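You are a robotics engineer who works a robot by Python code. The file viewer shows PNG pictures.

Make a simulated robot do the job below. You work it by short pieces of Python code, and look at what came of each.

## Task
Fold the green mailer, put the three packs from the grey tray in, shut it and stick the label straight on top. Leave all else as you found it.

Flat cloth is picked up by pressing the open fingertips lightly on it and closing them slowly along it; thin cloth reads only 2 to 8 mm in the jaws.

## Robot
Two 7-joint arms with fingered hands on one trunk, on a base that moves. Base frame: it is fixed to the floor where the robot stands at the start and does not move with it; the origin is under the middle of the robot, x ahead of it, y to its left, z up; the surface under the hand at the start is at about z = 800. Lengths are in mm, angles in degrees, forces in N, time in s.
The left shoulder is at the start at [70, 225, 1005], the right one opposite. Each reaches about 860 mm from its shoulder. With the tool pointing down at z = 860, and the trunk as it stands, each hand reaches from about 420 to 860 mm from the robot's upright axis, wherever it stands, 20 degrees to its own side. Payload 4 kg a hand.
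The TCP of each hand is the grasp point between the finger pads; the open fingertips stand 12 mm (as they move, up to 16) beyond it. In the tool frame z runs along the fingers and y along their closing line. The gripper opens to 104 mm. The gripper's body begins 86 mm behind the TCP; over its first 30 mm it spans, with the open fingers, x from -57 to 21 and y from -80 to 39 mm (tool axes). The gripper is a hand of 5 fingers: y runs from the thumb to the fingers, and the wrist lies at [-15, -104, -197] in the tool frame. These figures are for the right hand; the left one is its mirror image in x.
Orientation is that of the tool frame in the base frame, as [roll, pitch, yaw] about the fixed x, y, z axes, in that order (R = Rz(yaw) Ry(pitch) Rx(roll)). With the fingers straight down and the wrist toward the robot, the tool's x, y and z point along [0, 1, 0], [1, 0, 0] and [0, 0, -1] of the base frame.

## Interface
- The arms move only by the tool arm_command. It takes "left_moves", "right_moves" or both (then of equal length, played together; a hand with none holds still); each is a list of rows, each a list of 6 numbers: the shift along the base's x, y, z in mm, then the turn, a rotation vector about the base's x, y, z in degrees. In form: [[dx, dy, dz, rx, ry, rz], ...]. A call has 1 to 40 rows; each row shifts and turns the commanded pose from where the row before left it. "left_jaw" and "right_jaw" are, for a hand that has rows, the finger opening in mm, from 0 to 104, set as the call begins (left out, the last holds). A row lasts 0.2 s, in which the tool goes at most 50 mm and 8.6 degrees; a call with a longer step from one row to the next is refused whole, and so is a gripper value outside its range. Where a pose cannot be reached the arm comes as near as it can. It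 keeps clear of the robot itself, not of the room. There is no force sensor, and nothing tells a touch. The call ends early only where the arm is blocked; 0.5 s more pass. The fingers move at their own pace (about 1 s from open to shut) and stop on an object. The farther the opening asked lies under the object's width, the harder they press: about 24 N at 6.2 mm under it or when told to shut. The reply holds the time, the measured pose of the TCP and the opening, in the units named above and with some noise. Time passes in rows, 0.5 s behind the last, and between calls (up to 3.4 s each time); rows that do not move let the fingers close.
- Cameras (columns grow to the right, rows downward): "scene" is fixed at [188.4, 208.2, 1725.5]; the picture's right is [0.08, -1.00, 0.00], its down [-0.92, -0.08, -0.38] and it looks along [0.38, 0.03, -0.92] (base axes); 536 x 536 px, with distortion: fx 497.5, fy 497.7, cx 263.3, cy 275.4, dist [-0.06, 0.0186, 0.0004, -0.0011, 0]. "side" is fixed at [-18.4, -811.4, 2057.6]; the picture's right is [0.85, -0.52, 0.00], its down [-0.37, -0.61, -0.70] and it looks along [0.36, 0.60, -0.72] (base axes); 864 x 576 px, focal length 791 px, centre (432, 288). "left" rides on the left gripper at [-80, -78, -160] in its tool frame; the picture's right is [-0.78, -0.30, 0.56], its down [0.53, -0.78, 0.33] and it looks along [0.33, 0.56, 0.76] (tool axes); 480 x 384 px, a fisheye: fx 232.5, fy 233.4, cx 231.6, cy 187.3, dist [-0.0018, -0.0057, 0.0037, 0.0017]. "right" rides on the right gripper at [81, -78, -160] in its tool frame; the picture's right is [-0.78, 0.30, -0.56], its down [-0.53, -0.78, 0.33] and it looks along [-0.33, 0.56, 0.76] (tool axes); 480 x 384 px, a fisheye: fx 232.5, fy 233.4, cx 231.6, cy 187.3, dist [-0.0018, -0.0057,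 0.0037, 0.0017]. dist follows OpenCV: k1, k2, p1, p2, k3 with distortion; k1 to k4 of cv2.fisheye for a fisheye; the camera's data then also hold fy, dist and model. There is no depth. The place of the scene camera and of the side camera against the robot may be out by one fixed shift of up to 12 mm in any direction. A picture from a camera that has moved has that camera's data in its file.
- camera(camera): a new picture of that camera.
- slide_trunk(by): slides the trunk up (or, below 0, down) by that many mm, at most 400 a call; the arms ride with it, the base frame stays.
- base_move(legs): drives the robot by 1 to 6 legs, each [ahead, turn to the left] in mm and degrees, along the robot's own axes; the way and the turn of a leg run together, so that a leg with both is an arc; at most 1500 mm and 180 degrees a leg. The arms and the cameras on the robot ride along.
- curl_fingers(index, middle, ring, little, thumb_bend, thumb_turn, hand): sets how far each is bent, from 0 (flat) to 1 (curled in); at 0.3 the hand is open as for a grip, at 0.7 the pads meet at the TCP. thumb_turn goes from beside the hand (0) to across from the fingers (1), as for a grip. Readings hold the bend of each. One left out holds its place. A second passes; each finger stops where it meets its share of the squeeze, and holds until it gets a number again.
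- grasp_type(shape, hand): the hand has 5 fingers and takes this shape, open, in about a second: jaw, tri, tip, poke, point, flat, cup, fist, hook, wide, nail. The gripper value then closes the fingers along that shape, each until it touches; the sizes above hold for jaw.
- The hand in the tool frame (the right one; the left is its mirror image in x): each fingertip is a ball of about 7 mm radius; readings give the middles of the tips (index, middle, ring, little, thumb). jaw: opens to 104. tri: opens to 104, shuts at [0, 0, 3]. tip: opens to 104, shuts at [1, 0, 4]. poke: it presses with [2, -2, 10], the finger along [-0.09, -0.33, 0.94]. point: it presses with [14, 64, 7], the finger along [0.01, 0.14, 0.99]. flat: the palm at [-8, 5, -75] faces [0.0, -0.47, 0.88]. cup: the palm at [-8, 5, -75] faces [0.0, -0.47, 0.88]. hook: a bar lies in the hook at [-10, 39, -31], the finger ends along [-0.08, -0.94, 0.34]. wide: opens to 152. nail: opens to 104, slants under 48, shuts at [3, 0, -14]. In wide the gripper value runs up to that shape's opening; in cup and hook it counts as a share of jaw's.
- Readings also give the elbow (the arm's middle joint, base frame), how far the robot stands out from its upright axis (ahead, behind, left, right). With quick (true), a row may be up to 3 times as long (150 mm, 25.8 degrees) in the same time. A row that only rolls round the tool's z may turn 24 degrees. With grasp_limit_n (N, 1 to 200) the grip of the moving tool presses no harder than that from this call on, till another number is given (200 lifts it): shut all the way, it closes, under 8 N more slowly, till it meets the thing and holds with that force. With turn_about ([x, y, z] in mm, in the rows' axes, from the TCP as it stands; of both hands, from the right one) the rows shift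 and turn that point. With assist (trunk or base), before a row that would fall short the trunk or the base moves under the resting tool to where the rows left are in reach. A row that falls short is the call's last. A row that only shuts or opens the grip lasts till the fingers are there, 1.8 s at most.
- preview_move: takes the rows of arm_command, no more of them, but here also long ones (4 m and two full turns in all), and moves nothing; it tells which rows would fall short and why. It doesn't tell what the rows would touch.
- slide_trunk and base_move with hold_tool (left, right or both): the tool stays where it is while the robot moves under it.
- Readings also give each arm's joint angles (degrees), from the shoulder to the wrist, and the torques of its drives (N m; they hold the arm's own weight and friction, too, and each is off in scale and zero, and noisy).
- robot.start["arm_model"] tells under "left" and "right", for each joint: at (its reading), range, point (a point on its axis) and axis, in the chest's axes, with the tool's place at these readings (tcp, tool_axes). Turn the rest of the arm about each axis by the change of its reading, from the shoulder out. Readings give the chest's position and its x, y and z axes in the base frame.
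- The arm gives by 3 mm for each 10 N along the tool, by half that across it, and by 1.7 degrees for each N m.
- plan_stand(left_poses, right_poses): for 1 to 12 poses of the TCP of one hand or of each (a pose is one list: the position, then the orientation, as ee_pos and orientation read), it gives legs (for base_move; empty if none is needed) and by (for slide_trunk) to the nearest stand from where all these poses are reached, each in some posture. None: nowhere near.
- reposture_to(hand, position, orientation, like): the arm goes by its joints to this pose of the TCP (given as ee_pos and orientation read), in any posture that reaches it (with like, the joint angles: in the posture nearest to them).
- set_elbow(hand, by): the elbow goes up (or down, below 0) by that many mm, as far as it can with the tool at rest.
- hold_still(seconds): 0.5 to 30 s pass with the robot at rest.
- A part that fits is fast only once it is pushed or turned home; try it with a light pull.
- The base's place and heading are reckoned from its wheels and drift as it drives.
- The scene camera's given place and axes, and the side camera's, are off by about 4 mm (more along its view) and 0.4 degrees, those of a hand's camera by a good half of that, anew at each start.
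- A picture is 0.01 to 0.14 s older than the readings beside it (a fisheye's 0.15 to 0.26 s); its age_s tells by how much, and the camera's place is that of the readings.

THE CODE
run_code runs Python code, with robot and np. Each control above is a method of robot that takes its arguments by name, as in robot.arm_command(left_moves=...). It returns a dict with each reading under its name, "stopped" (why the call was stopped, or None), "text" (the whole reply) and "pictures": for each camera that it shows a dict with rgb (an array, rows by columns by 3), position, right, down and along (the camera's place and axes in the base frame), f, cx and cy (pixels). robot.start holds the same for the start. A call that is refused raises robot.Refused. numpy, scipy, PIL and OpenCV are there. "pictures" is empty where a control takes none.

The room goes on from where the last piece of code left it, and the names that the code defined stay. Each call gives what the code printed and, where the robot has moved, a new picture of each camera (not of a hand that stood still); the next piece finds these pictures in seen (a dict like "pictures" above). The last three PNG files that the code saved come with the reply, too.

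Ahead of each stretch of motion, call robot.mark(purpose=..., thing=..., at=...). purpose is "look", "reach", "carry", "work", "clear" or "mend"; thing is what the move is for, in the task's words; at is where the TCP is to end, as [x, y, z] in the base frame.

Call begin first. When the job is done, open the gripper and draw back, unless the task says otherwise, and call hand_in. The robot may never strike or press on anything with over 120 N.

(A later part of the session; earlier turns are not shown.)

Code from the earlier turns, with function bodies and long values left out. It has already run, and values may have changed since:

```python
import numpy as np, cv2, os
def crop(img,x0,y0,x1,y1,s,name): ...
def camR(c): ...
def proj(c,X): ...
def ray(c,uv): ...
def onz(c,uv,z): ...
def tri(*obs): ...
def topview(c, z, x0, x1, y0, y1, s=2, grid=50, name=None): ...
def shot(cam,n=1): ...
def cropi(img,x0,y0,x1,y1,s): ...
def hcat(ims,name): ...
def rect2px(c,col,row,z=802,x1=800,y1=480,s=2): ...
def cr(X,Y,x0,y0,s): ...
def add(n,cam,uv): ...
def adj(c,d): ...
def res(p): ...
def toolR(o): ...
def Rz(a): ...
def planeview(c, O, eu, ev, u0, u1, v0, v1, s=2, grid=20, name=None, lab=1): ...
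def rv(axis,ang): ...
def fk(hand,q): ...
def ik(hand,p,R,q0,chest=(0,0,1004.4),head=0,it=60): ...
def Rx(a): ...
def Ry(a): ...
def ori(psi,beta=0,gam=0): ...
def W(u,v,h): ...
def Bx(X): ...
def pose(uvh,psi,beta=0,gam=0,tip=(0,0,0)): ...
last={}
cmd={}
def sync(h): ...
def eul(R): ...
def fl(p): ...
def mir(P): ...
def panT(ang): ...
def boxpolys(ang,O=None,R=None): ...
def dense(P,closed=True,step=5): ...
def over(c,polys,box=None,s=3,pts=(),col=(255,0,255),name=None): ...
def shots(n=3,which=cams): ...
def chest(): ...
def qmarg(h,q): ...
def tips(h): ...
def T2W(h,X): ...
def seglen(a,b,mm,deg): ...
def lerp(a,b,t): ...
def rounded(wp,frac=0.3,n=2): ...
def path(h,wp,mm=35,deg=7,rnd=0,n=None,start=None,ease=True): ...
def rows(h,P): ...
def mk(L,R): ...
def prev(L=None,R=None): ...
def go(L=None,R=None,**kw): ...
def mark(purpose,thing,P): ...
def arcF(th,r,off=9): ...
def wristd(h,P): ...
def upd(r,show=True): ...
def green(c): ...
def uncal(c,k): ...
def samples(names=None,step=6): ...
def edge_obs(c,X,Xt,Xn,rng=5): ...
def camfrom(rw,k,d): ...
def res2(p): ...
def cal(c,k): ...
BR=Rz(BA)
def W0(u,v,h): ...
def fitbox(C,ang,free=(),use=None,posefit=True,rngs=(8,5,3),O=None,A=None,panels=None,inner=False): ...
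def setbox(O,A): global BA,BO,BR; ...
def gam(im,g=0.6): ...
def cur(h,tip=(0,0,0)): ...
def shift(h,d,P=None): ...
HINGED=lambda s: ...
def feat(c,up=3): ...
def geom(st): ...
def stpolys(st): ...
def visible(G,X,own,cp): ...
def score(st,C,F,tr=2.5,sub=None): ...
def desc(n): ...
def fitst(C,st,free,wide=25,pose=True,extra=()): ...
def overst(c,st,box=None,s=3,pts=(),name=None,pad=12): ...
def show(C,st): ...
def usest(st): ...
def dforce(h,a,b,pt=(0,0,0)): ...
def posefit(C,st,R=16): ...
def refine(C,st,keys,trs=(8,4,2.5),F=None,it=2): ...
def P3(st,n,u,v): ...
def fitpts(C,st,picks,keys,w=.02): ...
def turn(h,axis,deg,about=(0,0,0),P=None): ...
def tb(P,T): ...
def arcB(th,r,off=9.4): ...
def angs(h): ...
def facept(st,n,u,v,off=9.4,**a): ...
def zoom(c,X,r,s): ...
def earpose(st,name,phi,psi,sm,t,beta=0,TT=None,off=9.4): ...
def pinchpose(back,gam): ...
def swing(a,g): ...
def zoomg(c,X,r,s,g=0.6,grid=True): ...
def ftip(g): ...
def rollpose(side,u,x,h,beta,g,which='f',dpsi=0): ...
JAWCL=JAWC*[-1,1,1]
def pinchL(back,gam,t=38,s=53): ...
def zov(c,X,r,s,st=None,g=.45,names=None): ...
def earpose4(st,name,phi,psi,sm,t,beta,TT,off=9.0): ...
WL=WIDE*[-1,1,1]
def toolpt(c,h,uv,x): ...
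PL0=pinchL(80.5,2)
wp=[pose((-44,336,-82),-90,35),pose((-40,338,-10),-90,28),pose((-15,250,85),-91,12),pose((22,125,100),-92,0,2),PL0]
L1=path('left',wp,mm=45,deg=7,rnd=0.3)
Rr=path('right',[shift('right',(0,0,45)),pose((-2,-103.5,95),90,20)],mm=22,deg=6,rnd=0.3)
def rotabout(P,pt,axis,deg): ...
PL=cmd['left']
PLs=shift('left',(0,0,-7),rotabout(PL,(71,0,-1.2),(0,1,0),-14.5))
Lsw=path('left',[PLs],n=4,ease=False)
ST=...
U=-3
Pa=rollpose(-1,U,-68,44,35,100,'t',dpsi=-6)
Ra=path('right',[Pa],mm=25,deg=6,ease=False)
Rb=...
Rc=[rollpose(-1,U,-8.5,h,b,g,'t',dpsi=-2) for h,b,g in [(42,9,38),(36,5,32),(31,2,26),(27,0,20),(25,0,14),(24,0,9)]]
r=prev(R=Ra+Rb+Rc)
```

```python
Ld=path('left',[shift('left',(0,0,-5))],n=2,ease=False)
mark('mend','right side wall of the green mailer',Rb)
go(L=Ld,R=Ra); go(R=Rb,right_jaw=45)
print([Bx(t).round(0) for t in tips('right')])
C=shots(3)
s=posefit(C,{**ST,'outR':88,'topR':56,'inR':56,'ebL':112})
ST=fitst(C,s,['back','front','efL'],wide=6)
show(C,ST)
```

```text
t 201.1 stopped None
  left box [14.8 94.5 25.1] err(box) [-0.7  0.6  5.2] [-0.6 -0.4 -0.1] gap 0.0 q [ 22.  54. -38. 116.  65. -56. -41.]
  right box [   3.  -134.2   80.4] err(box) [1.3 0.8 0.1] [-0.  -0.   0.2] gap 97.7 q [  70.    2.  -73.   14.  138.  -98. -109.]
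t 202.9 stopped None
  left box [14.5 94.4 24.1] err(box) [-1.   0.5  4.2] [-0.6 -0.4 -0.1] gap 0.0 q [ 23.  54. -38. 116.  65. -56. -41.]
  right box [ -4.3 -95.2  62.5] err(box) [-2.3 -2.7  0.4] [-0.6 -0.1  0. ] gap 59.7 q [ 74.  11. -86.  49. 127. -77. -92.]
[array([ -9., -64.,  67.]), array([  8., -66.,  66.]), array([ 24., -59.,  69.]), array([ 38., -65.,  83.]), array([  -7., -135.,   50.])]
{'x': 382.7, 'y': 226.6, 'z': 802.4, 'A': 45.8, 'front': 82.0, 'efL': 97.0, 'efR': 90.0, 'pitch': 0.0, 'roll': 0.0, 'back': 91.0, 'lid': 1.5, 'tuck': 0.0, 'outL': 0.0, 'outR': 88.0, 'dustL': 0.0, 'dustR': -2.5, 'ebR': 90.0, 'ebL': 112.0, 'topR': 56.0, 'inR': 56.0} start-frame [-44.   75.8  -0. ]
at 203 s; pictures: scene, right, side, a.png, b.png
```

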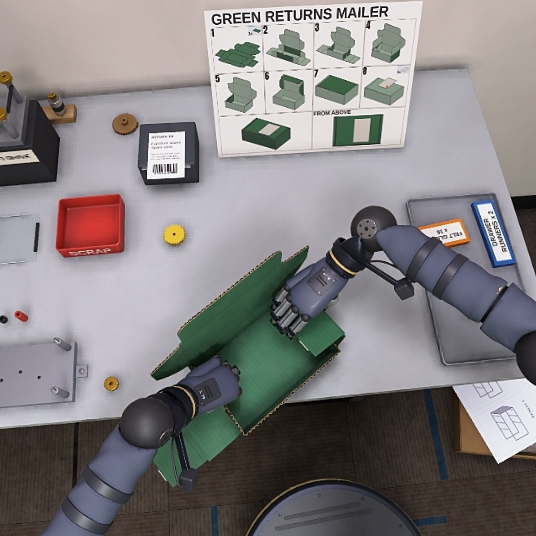

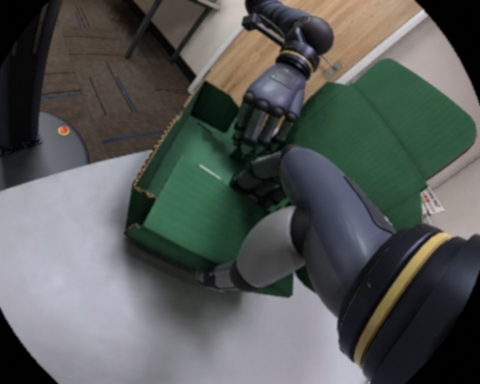

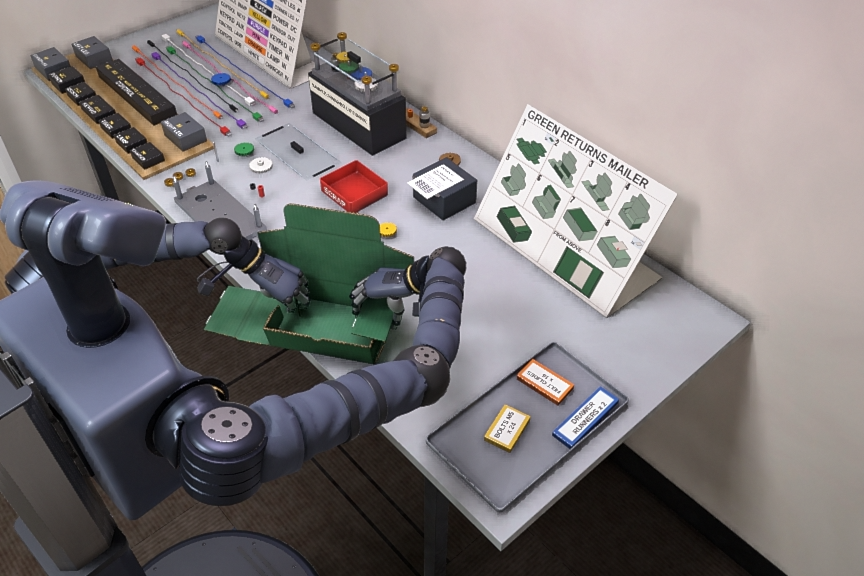

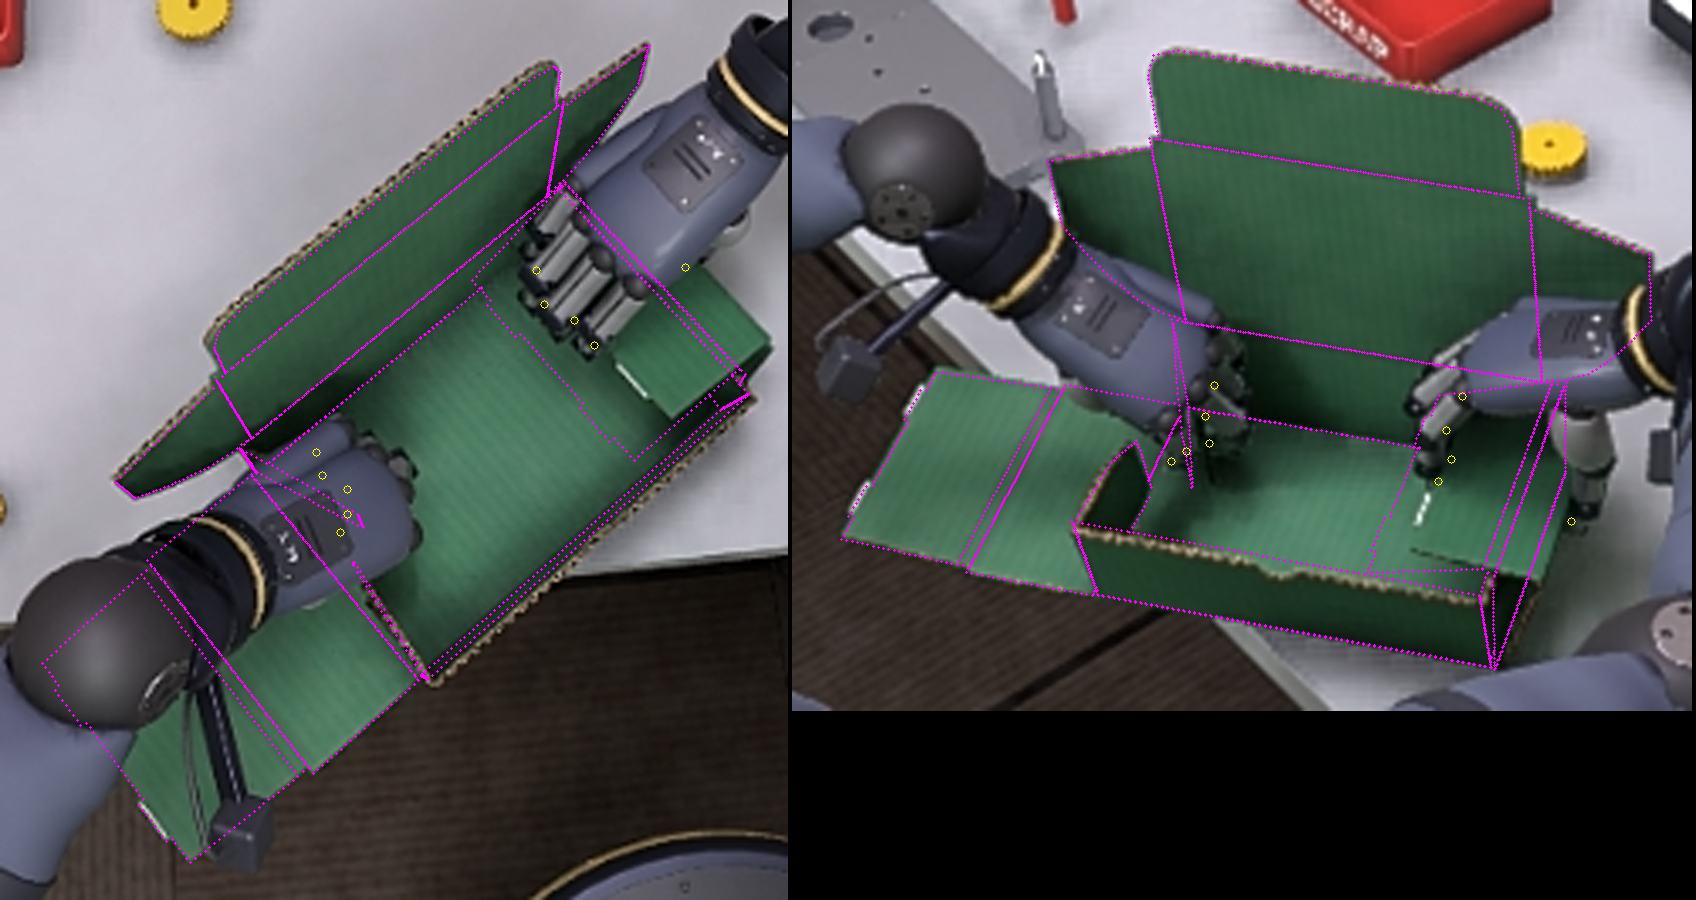

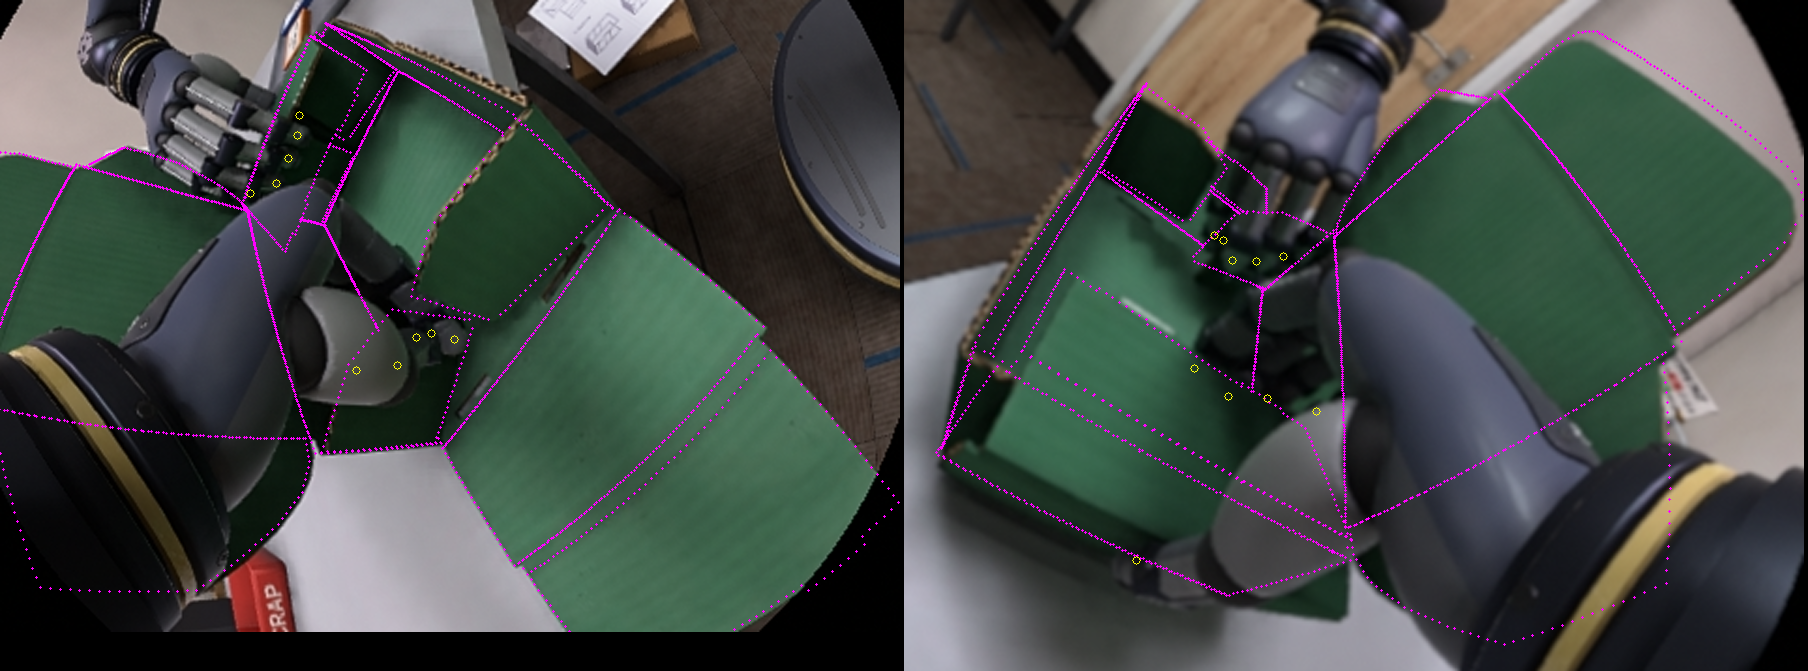

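```python
usest(ST)
R1=path('right',[rollpose(-1,U,-24,51,21,70,'t',dpsi=-3),rollpose(-1,U,-7.5,53,27,70,'t',dpsi=-3)],n=4,ease=False)
R2=path('right',[rollpose(-1,U,-7.5,52,24,42,'t',dpsi=-2)],start=R1[-1],n=3,ease=False)
r=prev(R=R1+R2)
if 'short' not in r['text']:
    mark('mend','right side wall of the green mailer',R2)
    go(R=R1,right_jaw=70); print([Bx(t).round(0) for t in tips('right')])
    go(R=R2,right_jaw=42); print([Bx(t).round(0) for t in tips('right')])
    C=shots(3)
    s=posefit(C,{**ST,'outR':88,'topR':53,'inR':53})
    ST=fitst(C,s,['back','front'],wide=6)
    show(C,ST)
```

```text
PREVIEW: every row is in reach
right fingertips at the last pose, as now bent (base frame): [[425.0, 175.0, 883.0], [438.0, 186.0, 883.0], [445.0, 202.0, 888.0], [461.0, 207.0, 899.0], [474.0, 132.0, 853.0]]
t 204.2 stopped None
  left box [14.1 92.9 24.1] err(box) [-1.   0.6  4.2] [-0.4 -0.3 -0.1] gap 0.0 q [ 22.  54. -38. 116.  65. -56. -41.]
  right box [ -2.3 -85.5  78.4] err(box) [-1.1 -0.9 -0.5] [-0.5  0.  -0.1] gap 70.3 q [ 69.  11. -79.  44. 136. -81. -97.]
[array([ -7., -53.,  90.]), array([ 10., -56.,  91.]), array([ 28., -53.,  95.]), array([ 41., -64., 104.]), array([  -5., -131.,   52.])]
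t 205.3 stopped None
  left box [14.1 92.9 24.2] err(box) [-0.9  0.5  4.3] [-0.3 -0.4 -0.1] gap 0.0 q [ 22.  54. -38. 116.  65. -56. -41.]
  right box [ -2.8 -98.6  72.3] err(box) [-0.6 -2.5  1.9] [-0.7 -0.7 -0.1] gap 64.2 q [ 70.  11. -80.  43. 134. -82. -98.]
[array([ -9., -70.,  80.]), array([ 10., -71.,  80.]), array([ 26., -66.,  87.]), array([ 39., -77.,  96.]), array([  -5., -139.,   50.])]
{'x': 383.7, 'y': 226.7, 'z': 802.4, 'A': 45.9, 'front': 80.0, 'efL': 97.0, 'efR': 90.0, 'pitch': 0.0, 'roll': 0.0, 'back': 90.5, 'lid': 1.5, 'tuck': 0.0, 'outL': 0.0, 'outR': 88.0, 'dustL': 0.0, 'dustR': -2.5, 'ebR': 90.0, 'ebL': 112.0, 'topR': 53.0, 'inR': 53.0} start-frame [-43.   75.7  -0. ]
at 205 s; pictures: scene, right, side, a.png, b.png
```

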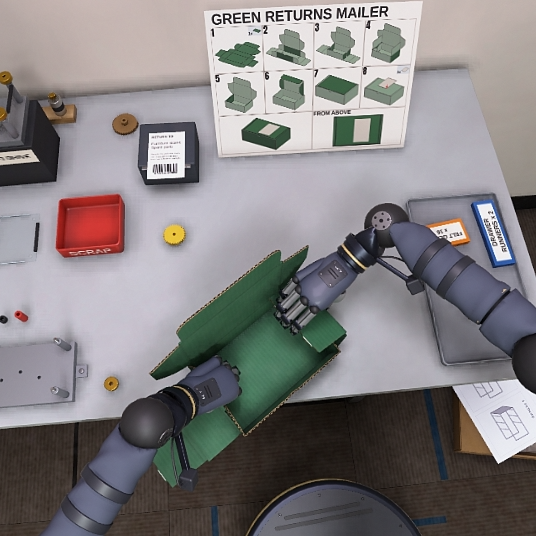

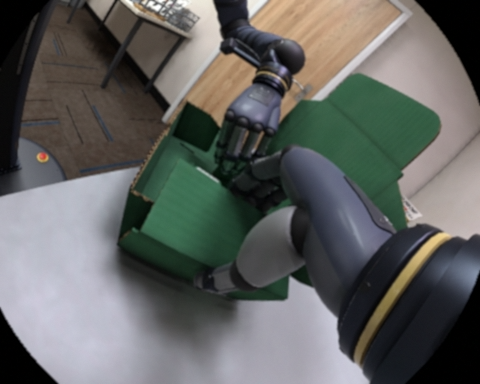

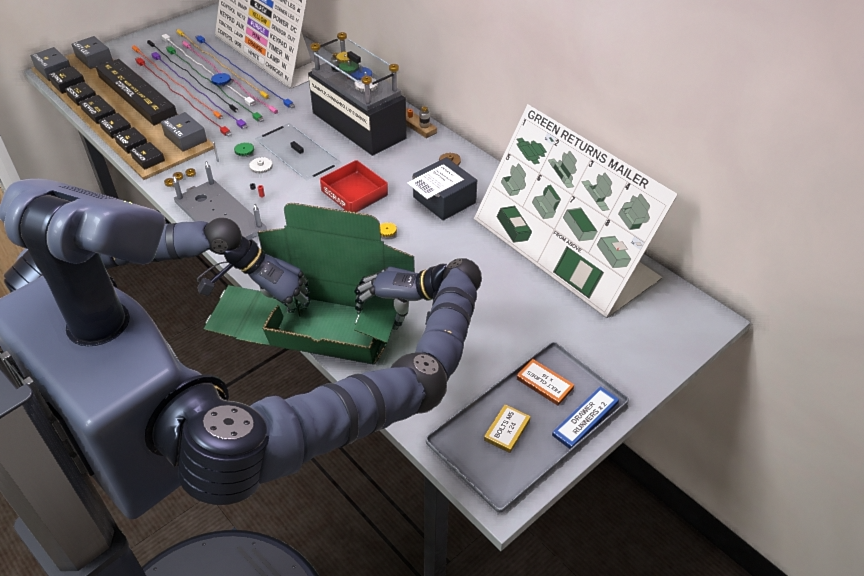

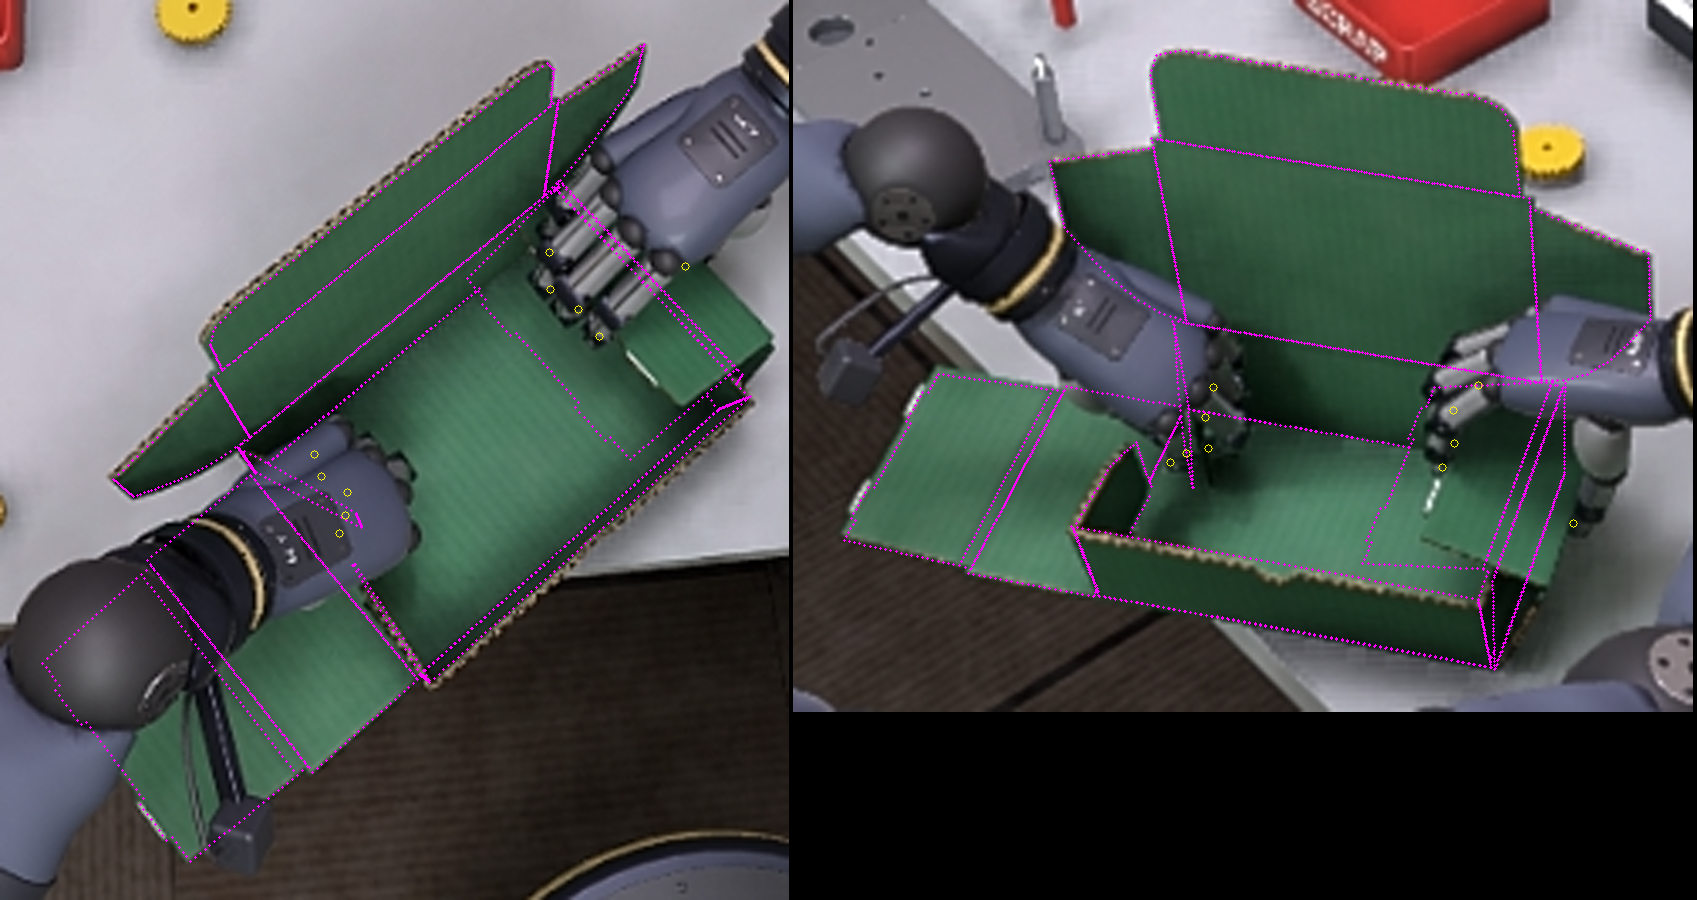

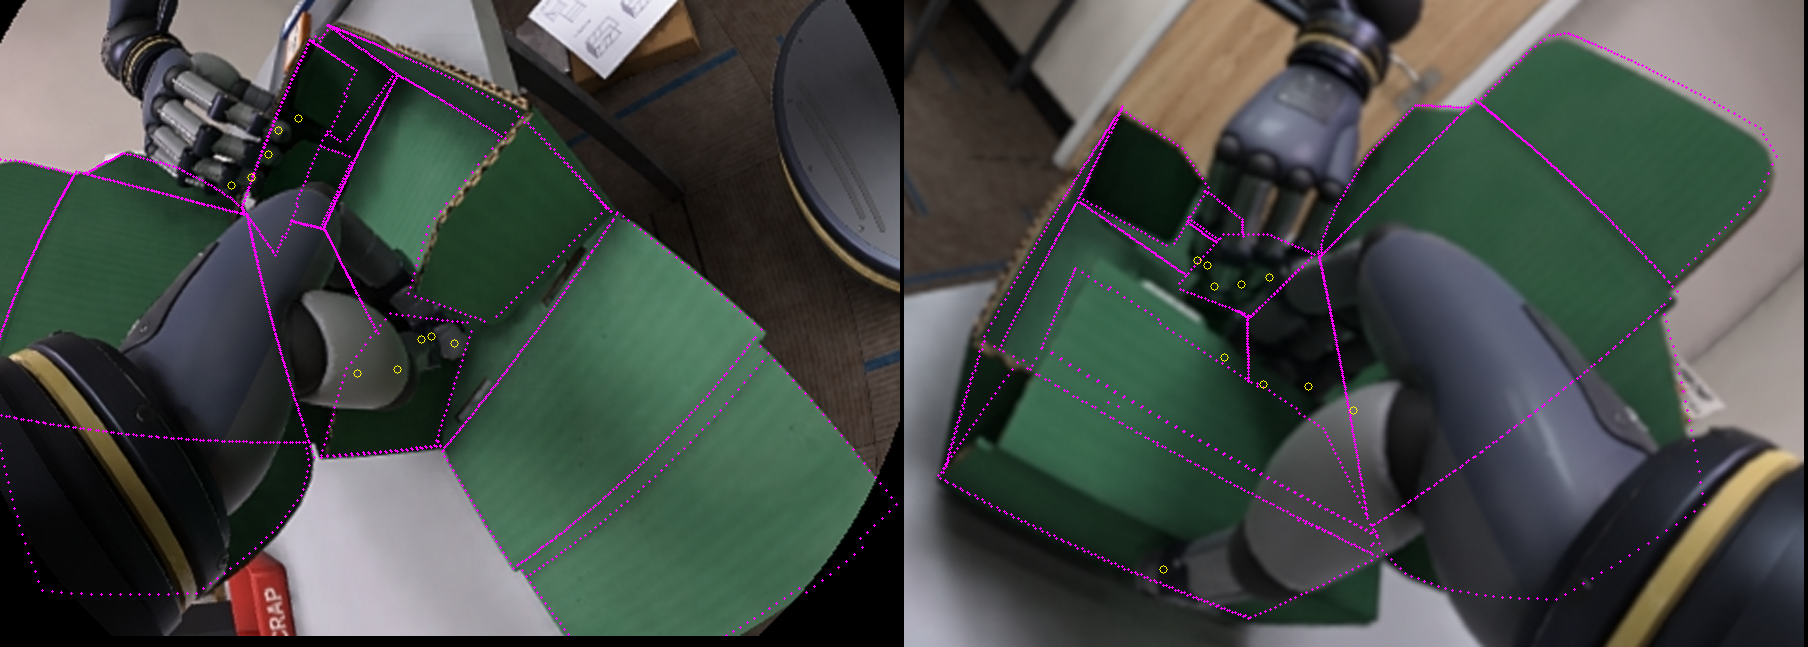

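```python
usest(ST)
def carry(st,dA,piv,d,fr=1.):
    Q=Rz(dA*fr);c=np.array(piv,float);dd=np.r_[d[0],d[1],0]*fr
    f=lambda P:(c+Q@(P[0]-c)+dd,Q@P[1])
    o=c+Q@(np.array([st['x'],st['y'],c[2]])-c)+dd
    return f,{**st,'x':o[0],'y':o[1],'A':st['A']+dA*fr}
n2=np.array([np.cos(np.radians(10.6)),np.sin(np.radians(10.6))])
piv=cmd['left'][0].copy();fr=[.12,.37,.63,.88,1.]
Lr=[carry(ST,-17,piv,12*n2,f)[0](cmd['left']) for f in fr];Rr=[carry(ST,-17,piv,12*n2,f)[0](cmd['right']) for f in fr]
ST2=carry(ST,-17,piv,12*n2)[1];print(ST2['x'],ST2['y'],ST2['A'])
r=prev(L=Lr,R=Rr)
if 'short' not in r['text']:
    mark('mend','green mailer',Rr); go(L=Lr,R=Rr)
    C=shots(3); ST=fitst(C,{**ST2,'outR':70,'topR':52,'inR':52},['back','front','outR',('topR','inR')],wide=8); usest(ST)
    print([Bx(t).round(0) for t in tips('right')],last['right_fingertips'])
    show(C,ST)
```

```text
371.0687269186484 215.65093139186604 28.90704602067769
PREVIEW: every row is in reach
left fingertips at the last pose, as now bent (base frame): [[334.0, 304.0, 820.0], [354.0, 296.0, 820.0], [364.0, 308.0, 829.0], [373.0, 309.0, 846.0], [342.0, 300.0, 825.0]]
right fingertips at the last pose, as now bent (base frame): [[396.0, 153.0, 881.0], [411.0, 160.0, 881.0], [424.0, 173.0, 888.0], [441.0, 170.0, 897.0], [431.0, 94.0, 851.0]]
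t 207.2 stopped None
  left box [22.7 88.8 25.2] err(box) [-1.6  2.8  5.3] [-0.7 -0.3  0.5] gap 0.0 q [ 28.  52. -40. 107.  81. -62. -65.]
  right box [-50.7 -90.5  69.4] err(box) [-3.1 -1.5 -1. ] [-0.7 -0.4 -0.1] gap 60.1 q [ 65.  31. -82.  79. 130. -54. -79.]
{'x': 365.4, 'y': 219.6, 'z': 802.4, 'A': 30.2, 'front': 80.0, 'efL': 97.0, 'efR': 90.0, 'pitch': 0.0, 'roll': 0.0, 'back': 91.5, 'lid': 1.5, 'tuck': 0.0, 'outL': 0.0, 'outR': 67.5, 'dustL': 0.0, 'dustR': -2.5, 'ebR': 90.0, 'ebL': 112.0, 'topR': 53.0, 'inR': 53.0} start-frame [-62.5  73.6  -0. ]
[array([ -9., -76.,  77.]), array([  8., -77.,  77.]), array([ 25., -72.,  85.]), array([ 39., -84.,  93.]), array([  -6., -144.,   49.])] [[6.0, 28.6, 4.2], [-11.6, 28.7, 3.8], [-27.8, 36.5, -0.3], [-42.6, 29.9, -12.0], [-0.6, -44.5, 2.5]]
at 207 s; pictures: scene, right, left, side, a.png, b.png
```

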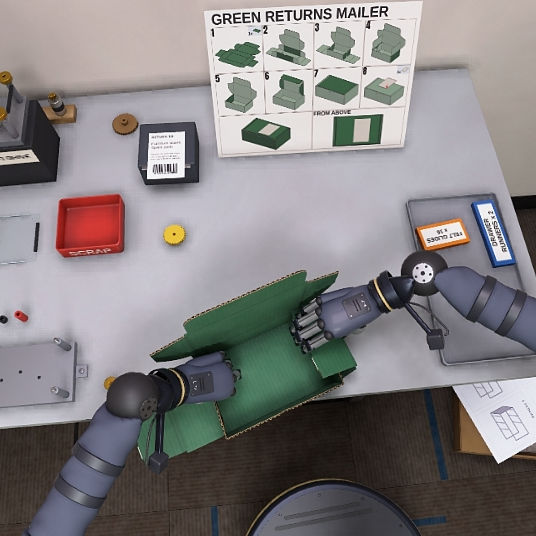

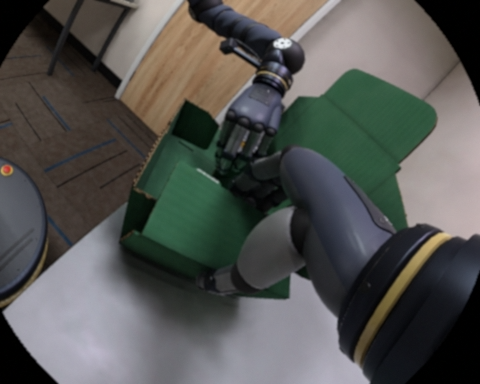

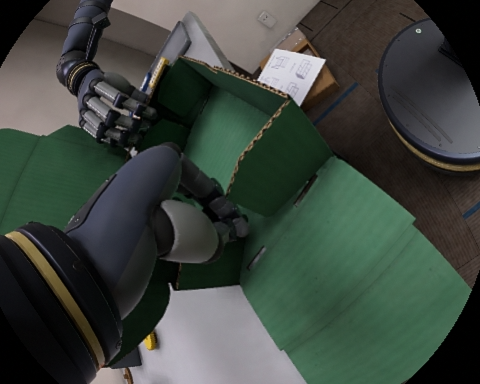

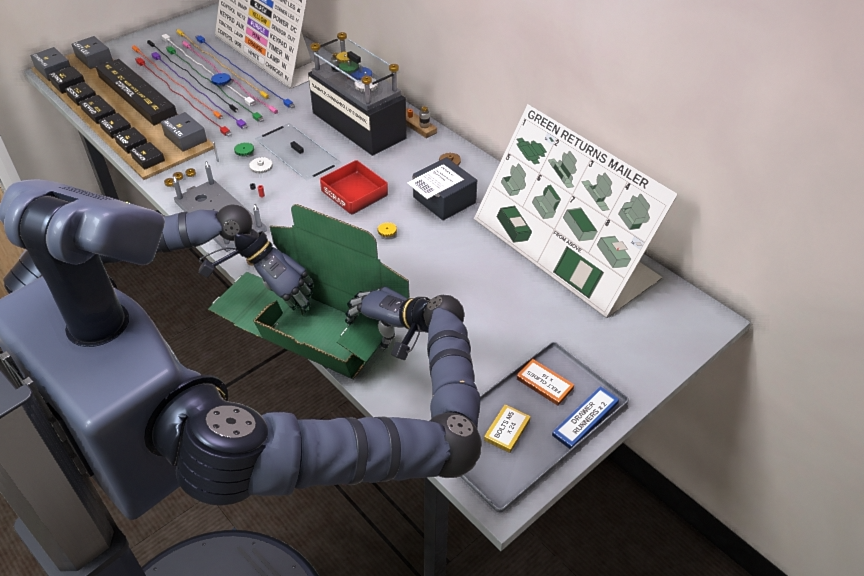

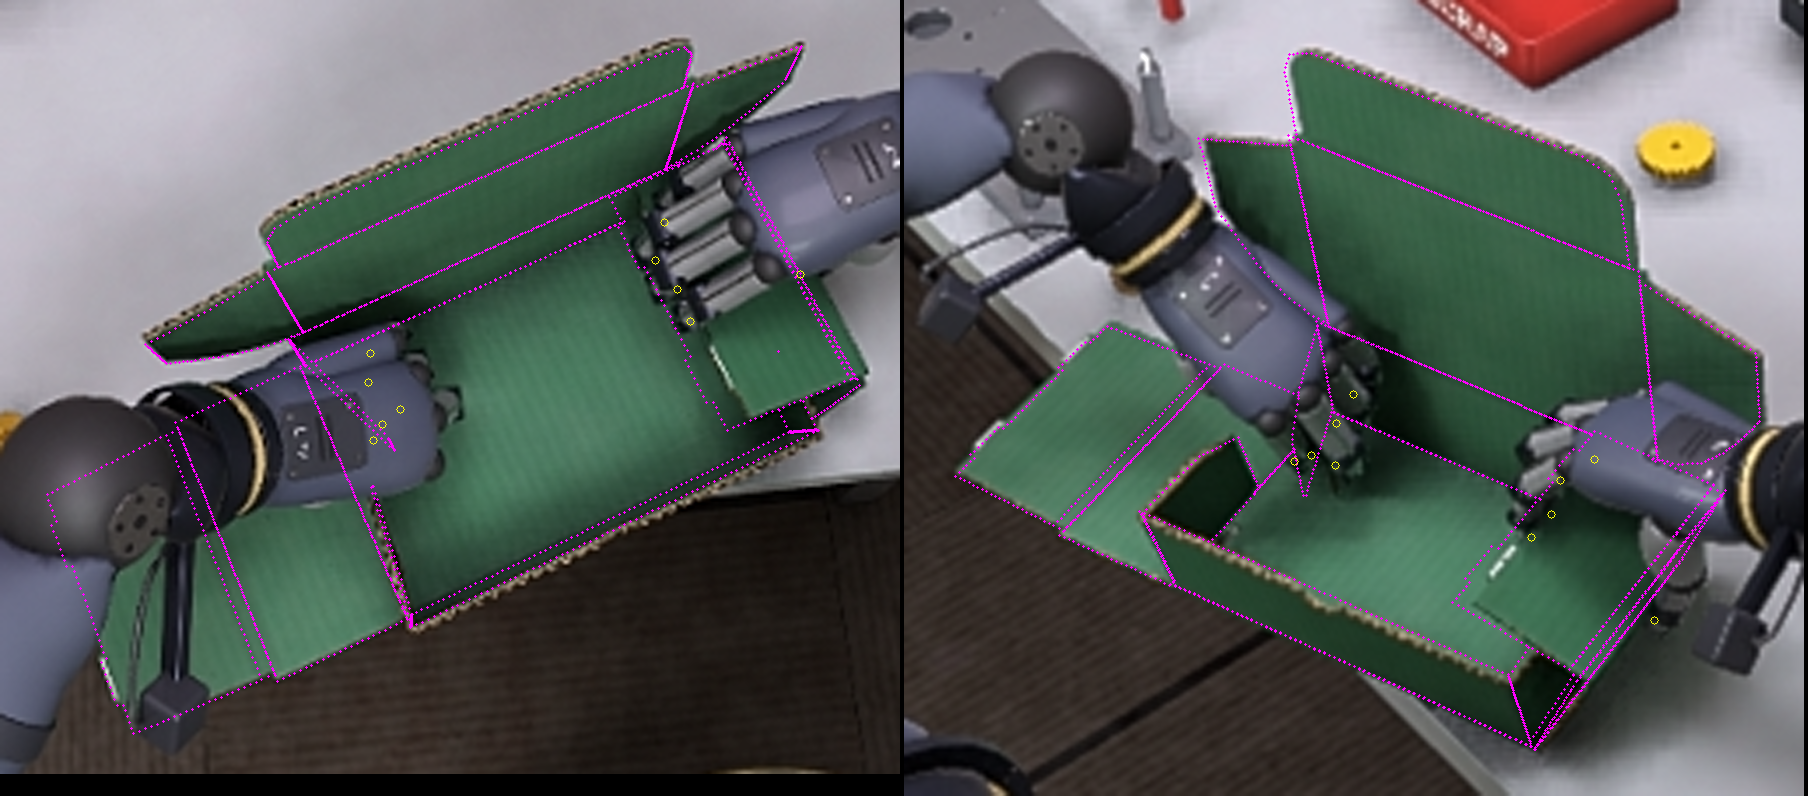

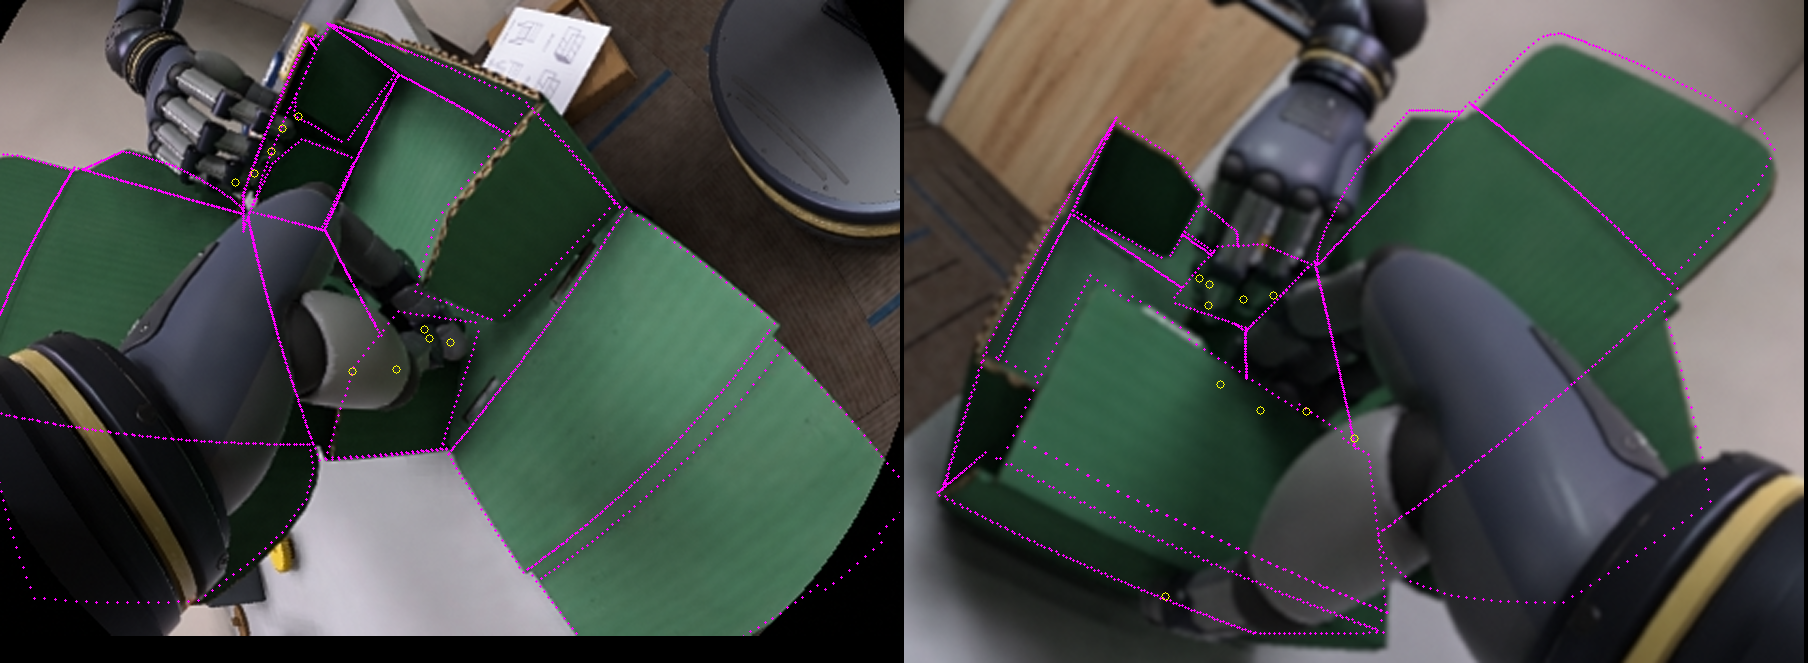

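```python
R1=path('right',[rollpose(-1,U,-62,44,26,104,'t',dpsi=-2),rollpose(-1,U,-76,36,45,104,'t',dpsi=-2)],n=6,ease=False,rnd=0.3)
R2=path('right',[rollpose(-1,U,-65,41,47,40,'t',dpsi=-2)],start=R1[-1],n=3,ease=False)
R3=path('right',[rollpose(-1,U,-45,42,47,40,'t',dpsi=-2),rollpose(-1,U,-25,47,40,40,'t',dpsi=-2),rollpose(-1,U,-7,52,29,40,'t',dpsi=-2),rollpose(-1,U,-7,47,14,40,'t',dpsi=-2)],start=R2[-1],mm=13,deg=6.5,ease=False)
for P in R1: print(tb(P,[ftip(104),ftip(104)*[1,-1,1],(-15,-104,-197)]).astype(int).tolist())
print(wristd('right',R1+R2+R3))
r=prev(R=R1+R2+R3)
if 'short' not in r['text']:
    mark('mend','right side wall of the green mailer',R3)
    go(R=R1,right_jaw=104); go(R=R2,right_jaw=40)
    if last['right_finger_gap']>44: go(R=[cmd['right']],right_jaw=40)
    print(last['right_fingertips'],[Bx(t).round(0) for t in tips('right')])
    if last['right_finger_gap']<46:
        go(R=R3); print(last['right_fingertips'],[Bx(t).round(0) for t in tips('right')])
    C=shots(3); s=posefit(C,{**ST,'outR':88,'topR':58,'inR':58}); ST=fitst(C,s,['back','front'],wide=6)
    show(C,ST)
```

```text
[[1, -63, 96], [-4, -169, 43], [6, -299, 203]]
[[1, -73, 102], [-3, -176, 42], [7, -316, 192]]
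[[0, -81, 107], [-3, -180, 40], [7, -329, 182]]
[[0, -88, 111], [-3, -183, 39], [6, -341, 170]]
[[0, -96, 116], [-3, -185, 37], [6, -351, 158]]
[[0, -103, 120], [-3, -187, 36], [6, -361, 146]]
[532. 540. 546. 553. 560. 567. 571. 576. 580. 577. 571. 561. 550. 539. 530. 524. 520.]
PREVIEW: every row is in reach
right fingertips at the last pose, as now bent (base frame): [[391.0, 160.0, 866.0], [406.0, 168.0, 866.0], [418.0, 182.0, 872.0], [436.0, 181.0, 882.0], [431.0, 100.0, 850.0]]
t 209.7 stopped None
  left box [16.9 86.3 20.9] err(box) [-2.5 -0.1  1. ] [-0.6 -0.1 -0.3] gap 0.0 q [ 29.  52. -40. 107.  82. -62. -66.]
  right box [  -2.3 -147.2   81.4] err(box) [-0.7  0.7  0.8] [ 0.   0.  -0.2] gap 103.7 q [ 54.  30. -66.  63. 146. -72. -98.]
t 210.8 stopped None
  left box [17.  86.1 20.7] err(box) [-2.3 -0.3  0.8] [-0.3 -0.1 -0.3] gap 0.0 q [ 29.  52. -40. 107.  82. -62. -66.]
  right box [  -2.3 -162.4   66.1] err(box) [ 0.2  0.8 -0.1] [-0.1  0.  -0.1] gap 62.2 q [  50.   28.  -60.   58.  142.  -78. -100.]
t 212.2 stopped None
  left box [17.4 86.5 21.3] err(box) [-1.9  0.2  1.4] [-0.6 -0.2 -0.1] gap 0.0 q [ 29.  52. -40. 107.  82. -62. -66.]
  right box [  -2.7 -162.2   67.9] err(box) [-0.2  0.9  1.7] [-0.4 -0.5 -0.5] gap 50.8 q [  50.   29.  -60.   59.  142.  -77. -100.]
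[[6.2, 33.8, 4.1], [-11.1, 30.4, 4.3], [-27.6, 39.0, 0.3], [-42.0, 35.1, -12.2], [-0.3, -37.4, 3.5]] [array([  -8., -136.,   90.]), array([   9., -139.,   87.]), array([  26., -136.,   96.]), array([  40., -149.,  102.]), array([  -3., -185.,   38.])]
{'x': 377.6, 'y': 208.0, 'z': 802.4, 'A': 28.9, 'front': 79.0, 'efL': 97.0, 'efR': 90.0, 'pitch': 0.0, 'roll': 0.0, 'back': 91.0, 'lid': 1.5, 'tuck': 0.0, 'outL': 0.0, 'outR': 88.0, 'dustL': 0.0, 'dustR': -2.5, 'ebR': 90.0, 'ebL': 112.0, 'topR': 58.0, 'inR': 58.0} start-frame [-53.8  59.1  -0. ]
at 212 s; pictures: scene, right, side, a.png, b.png
```

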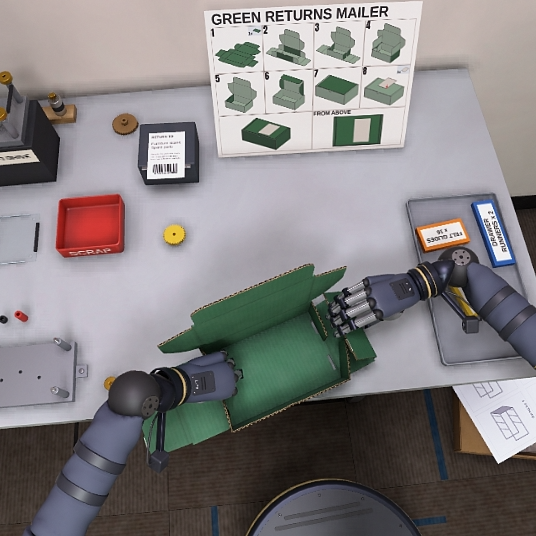

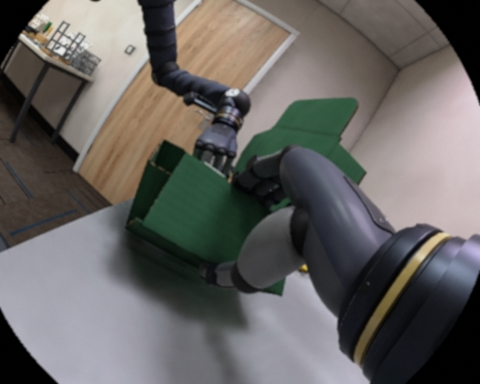

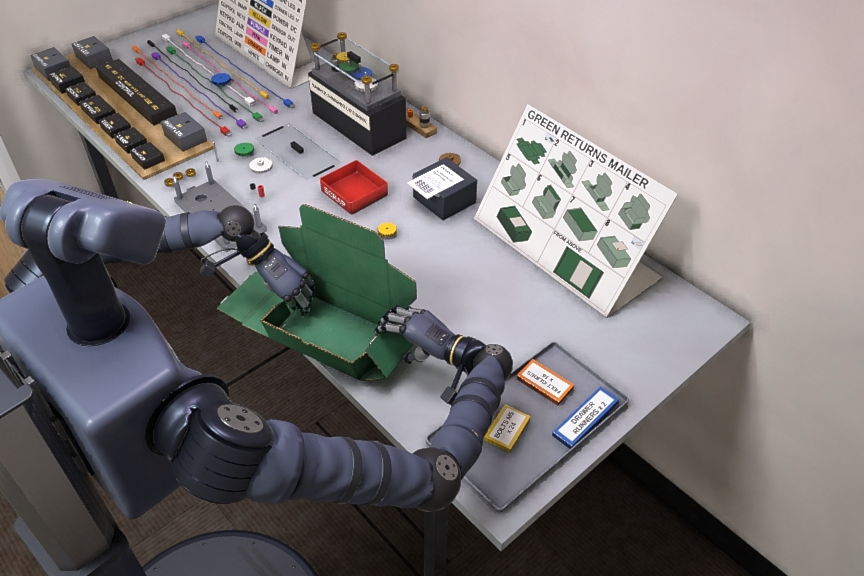

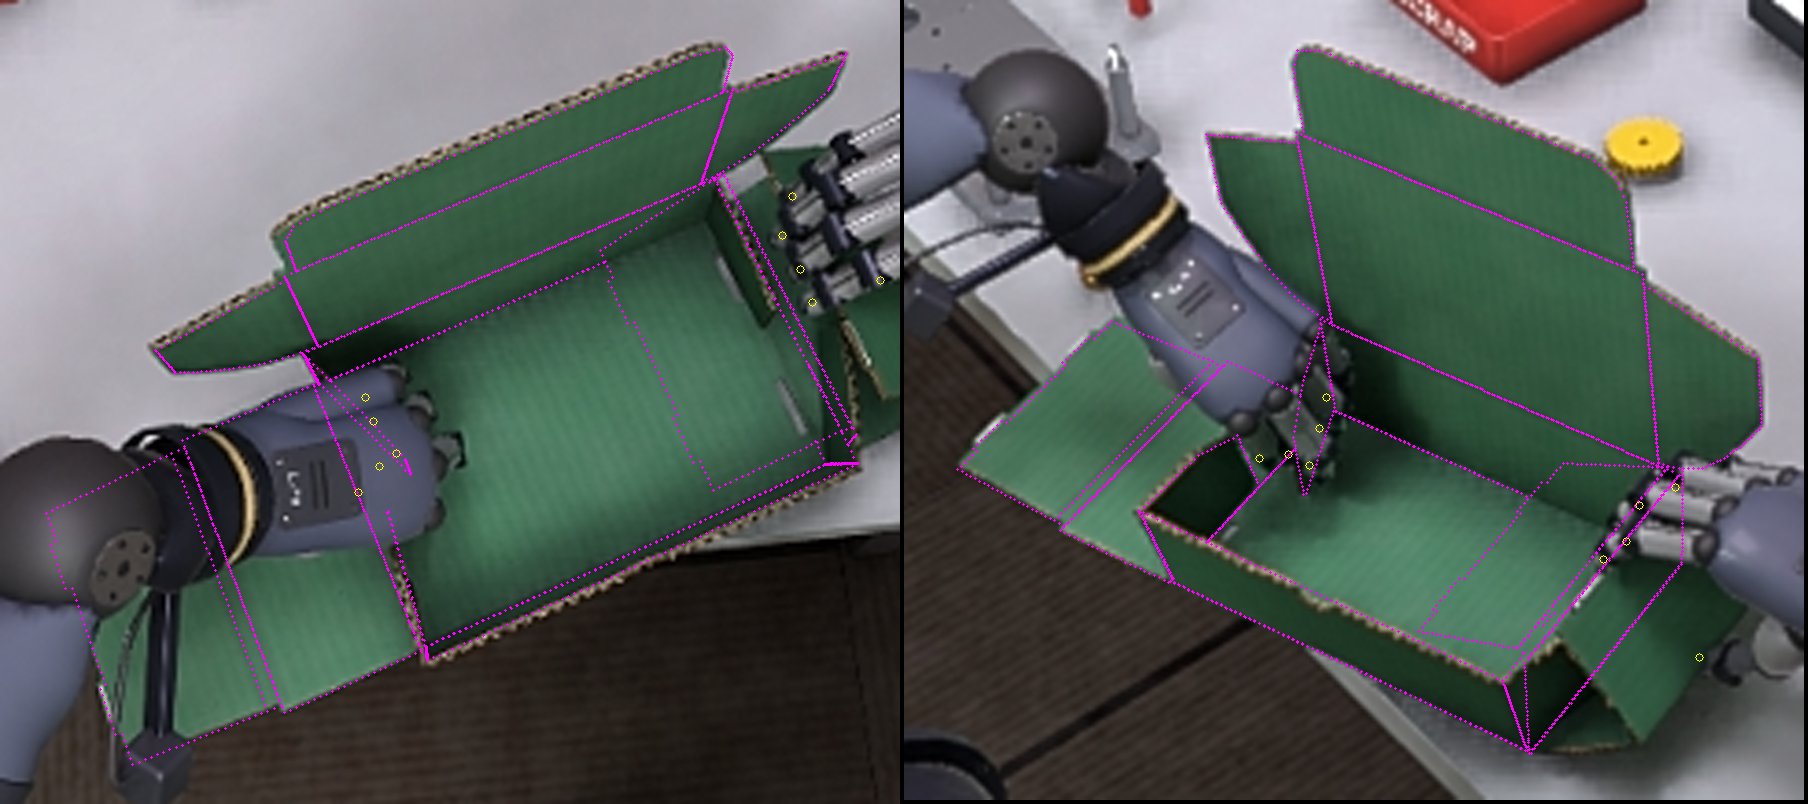

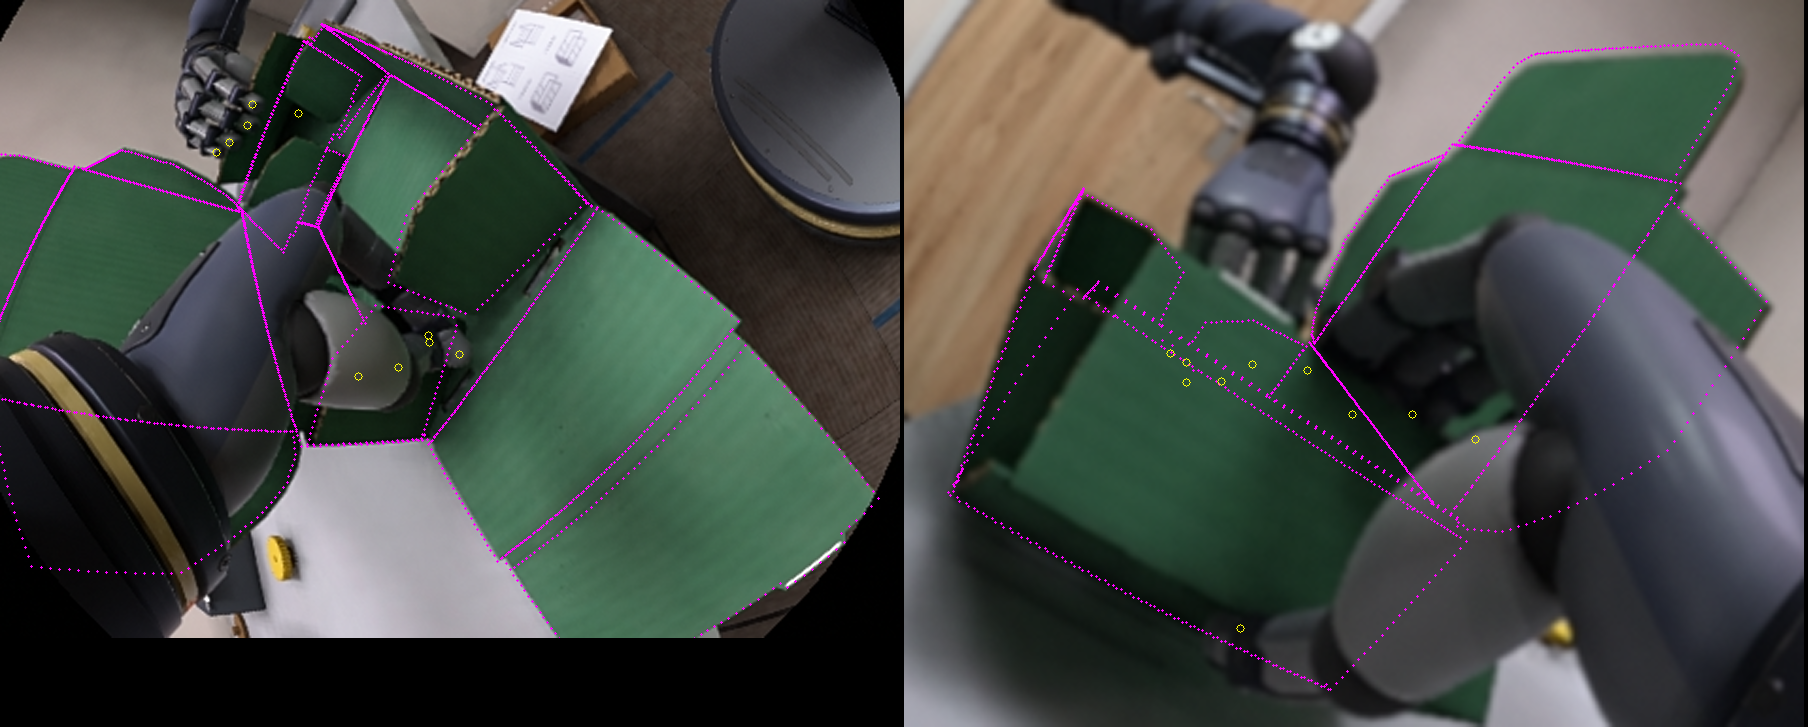

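```python
usest(ST)
X=W(0,-135,55)
hcat([zoomg(C['scene'],X,56,8,.5),zoomg(C['side'],X,56,8,.5)],'a.png')
hcat([zoomg(C['right'],X,112,4,.5),zoomg(C['left'],X,75,6,.5)],'b.png')
print([Bx(t).round(0) for t in tips('right')],cur('right'),angs('right'),[Bx(t).round(0) for t in tips('left')])
```

```text
origin 283 274 scale 8
origin 330 286 scale 8
origin 106 120 scale 4
origin 75 36 scale 6
[array([ -10., -120.,   90.]), array([   7., -122.,   87.]), array([  24., -120.,   96.]), array([  38., -132.,  102.]), array([  -4., -169.,   38.])] [  -4.06 -147.06   66.15] [89.2 47.   0. ] [array([  8., 110.,  21.]), array([19., 86., 18.]), array([36., 91., 28.]), array([44., 90., 46.]), array([15., 96., 25.])]
at 212 s; pictures: a.png, b.png
```

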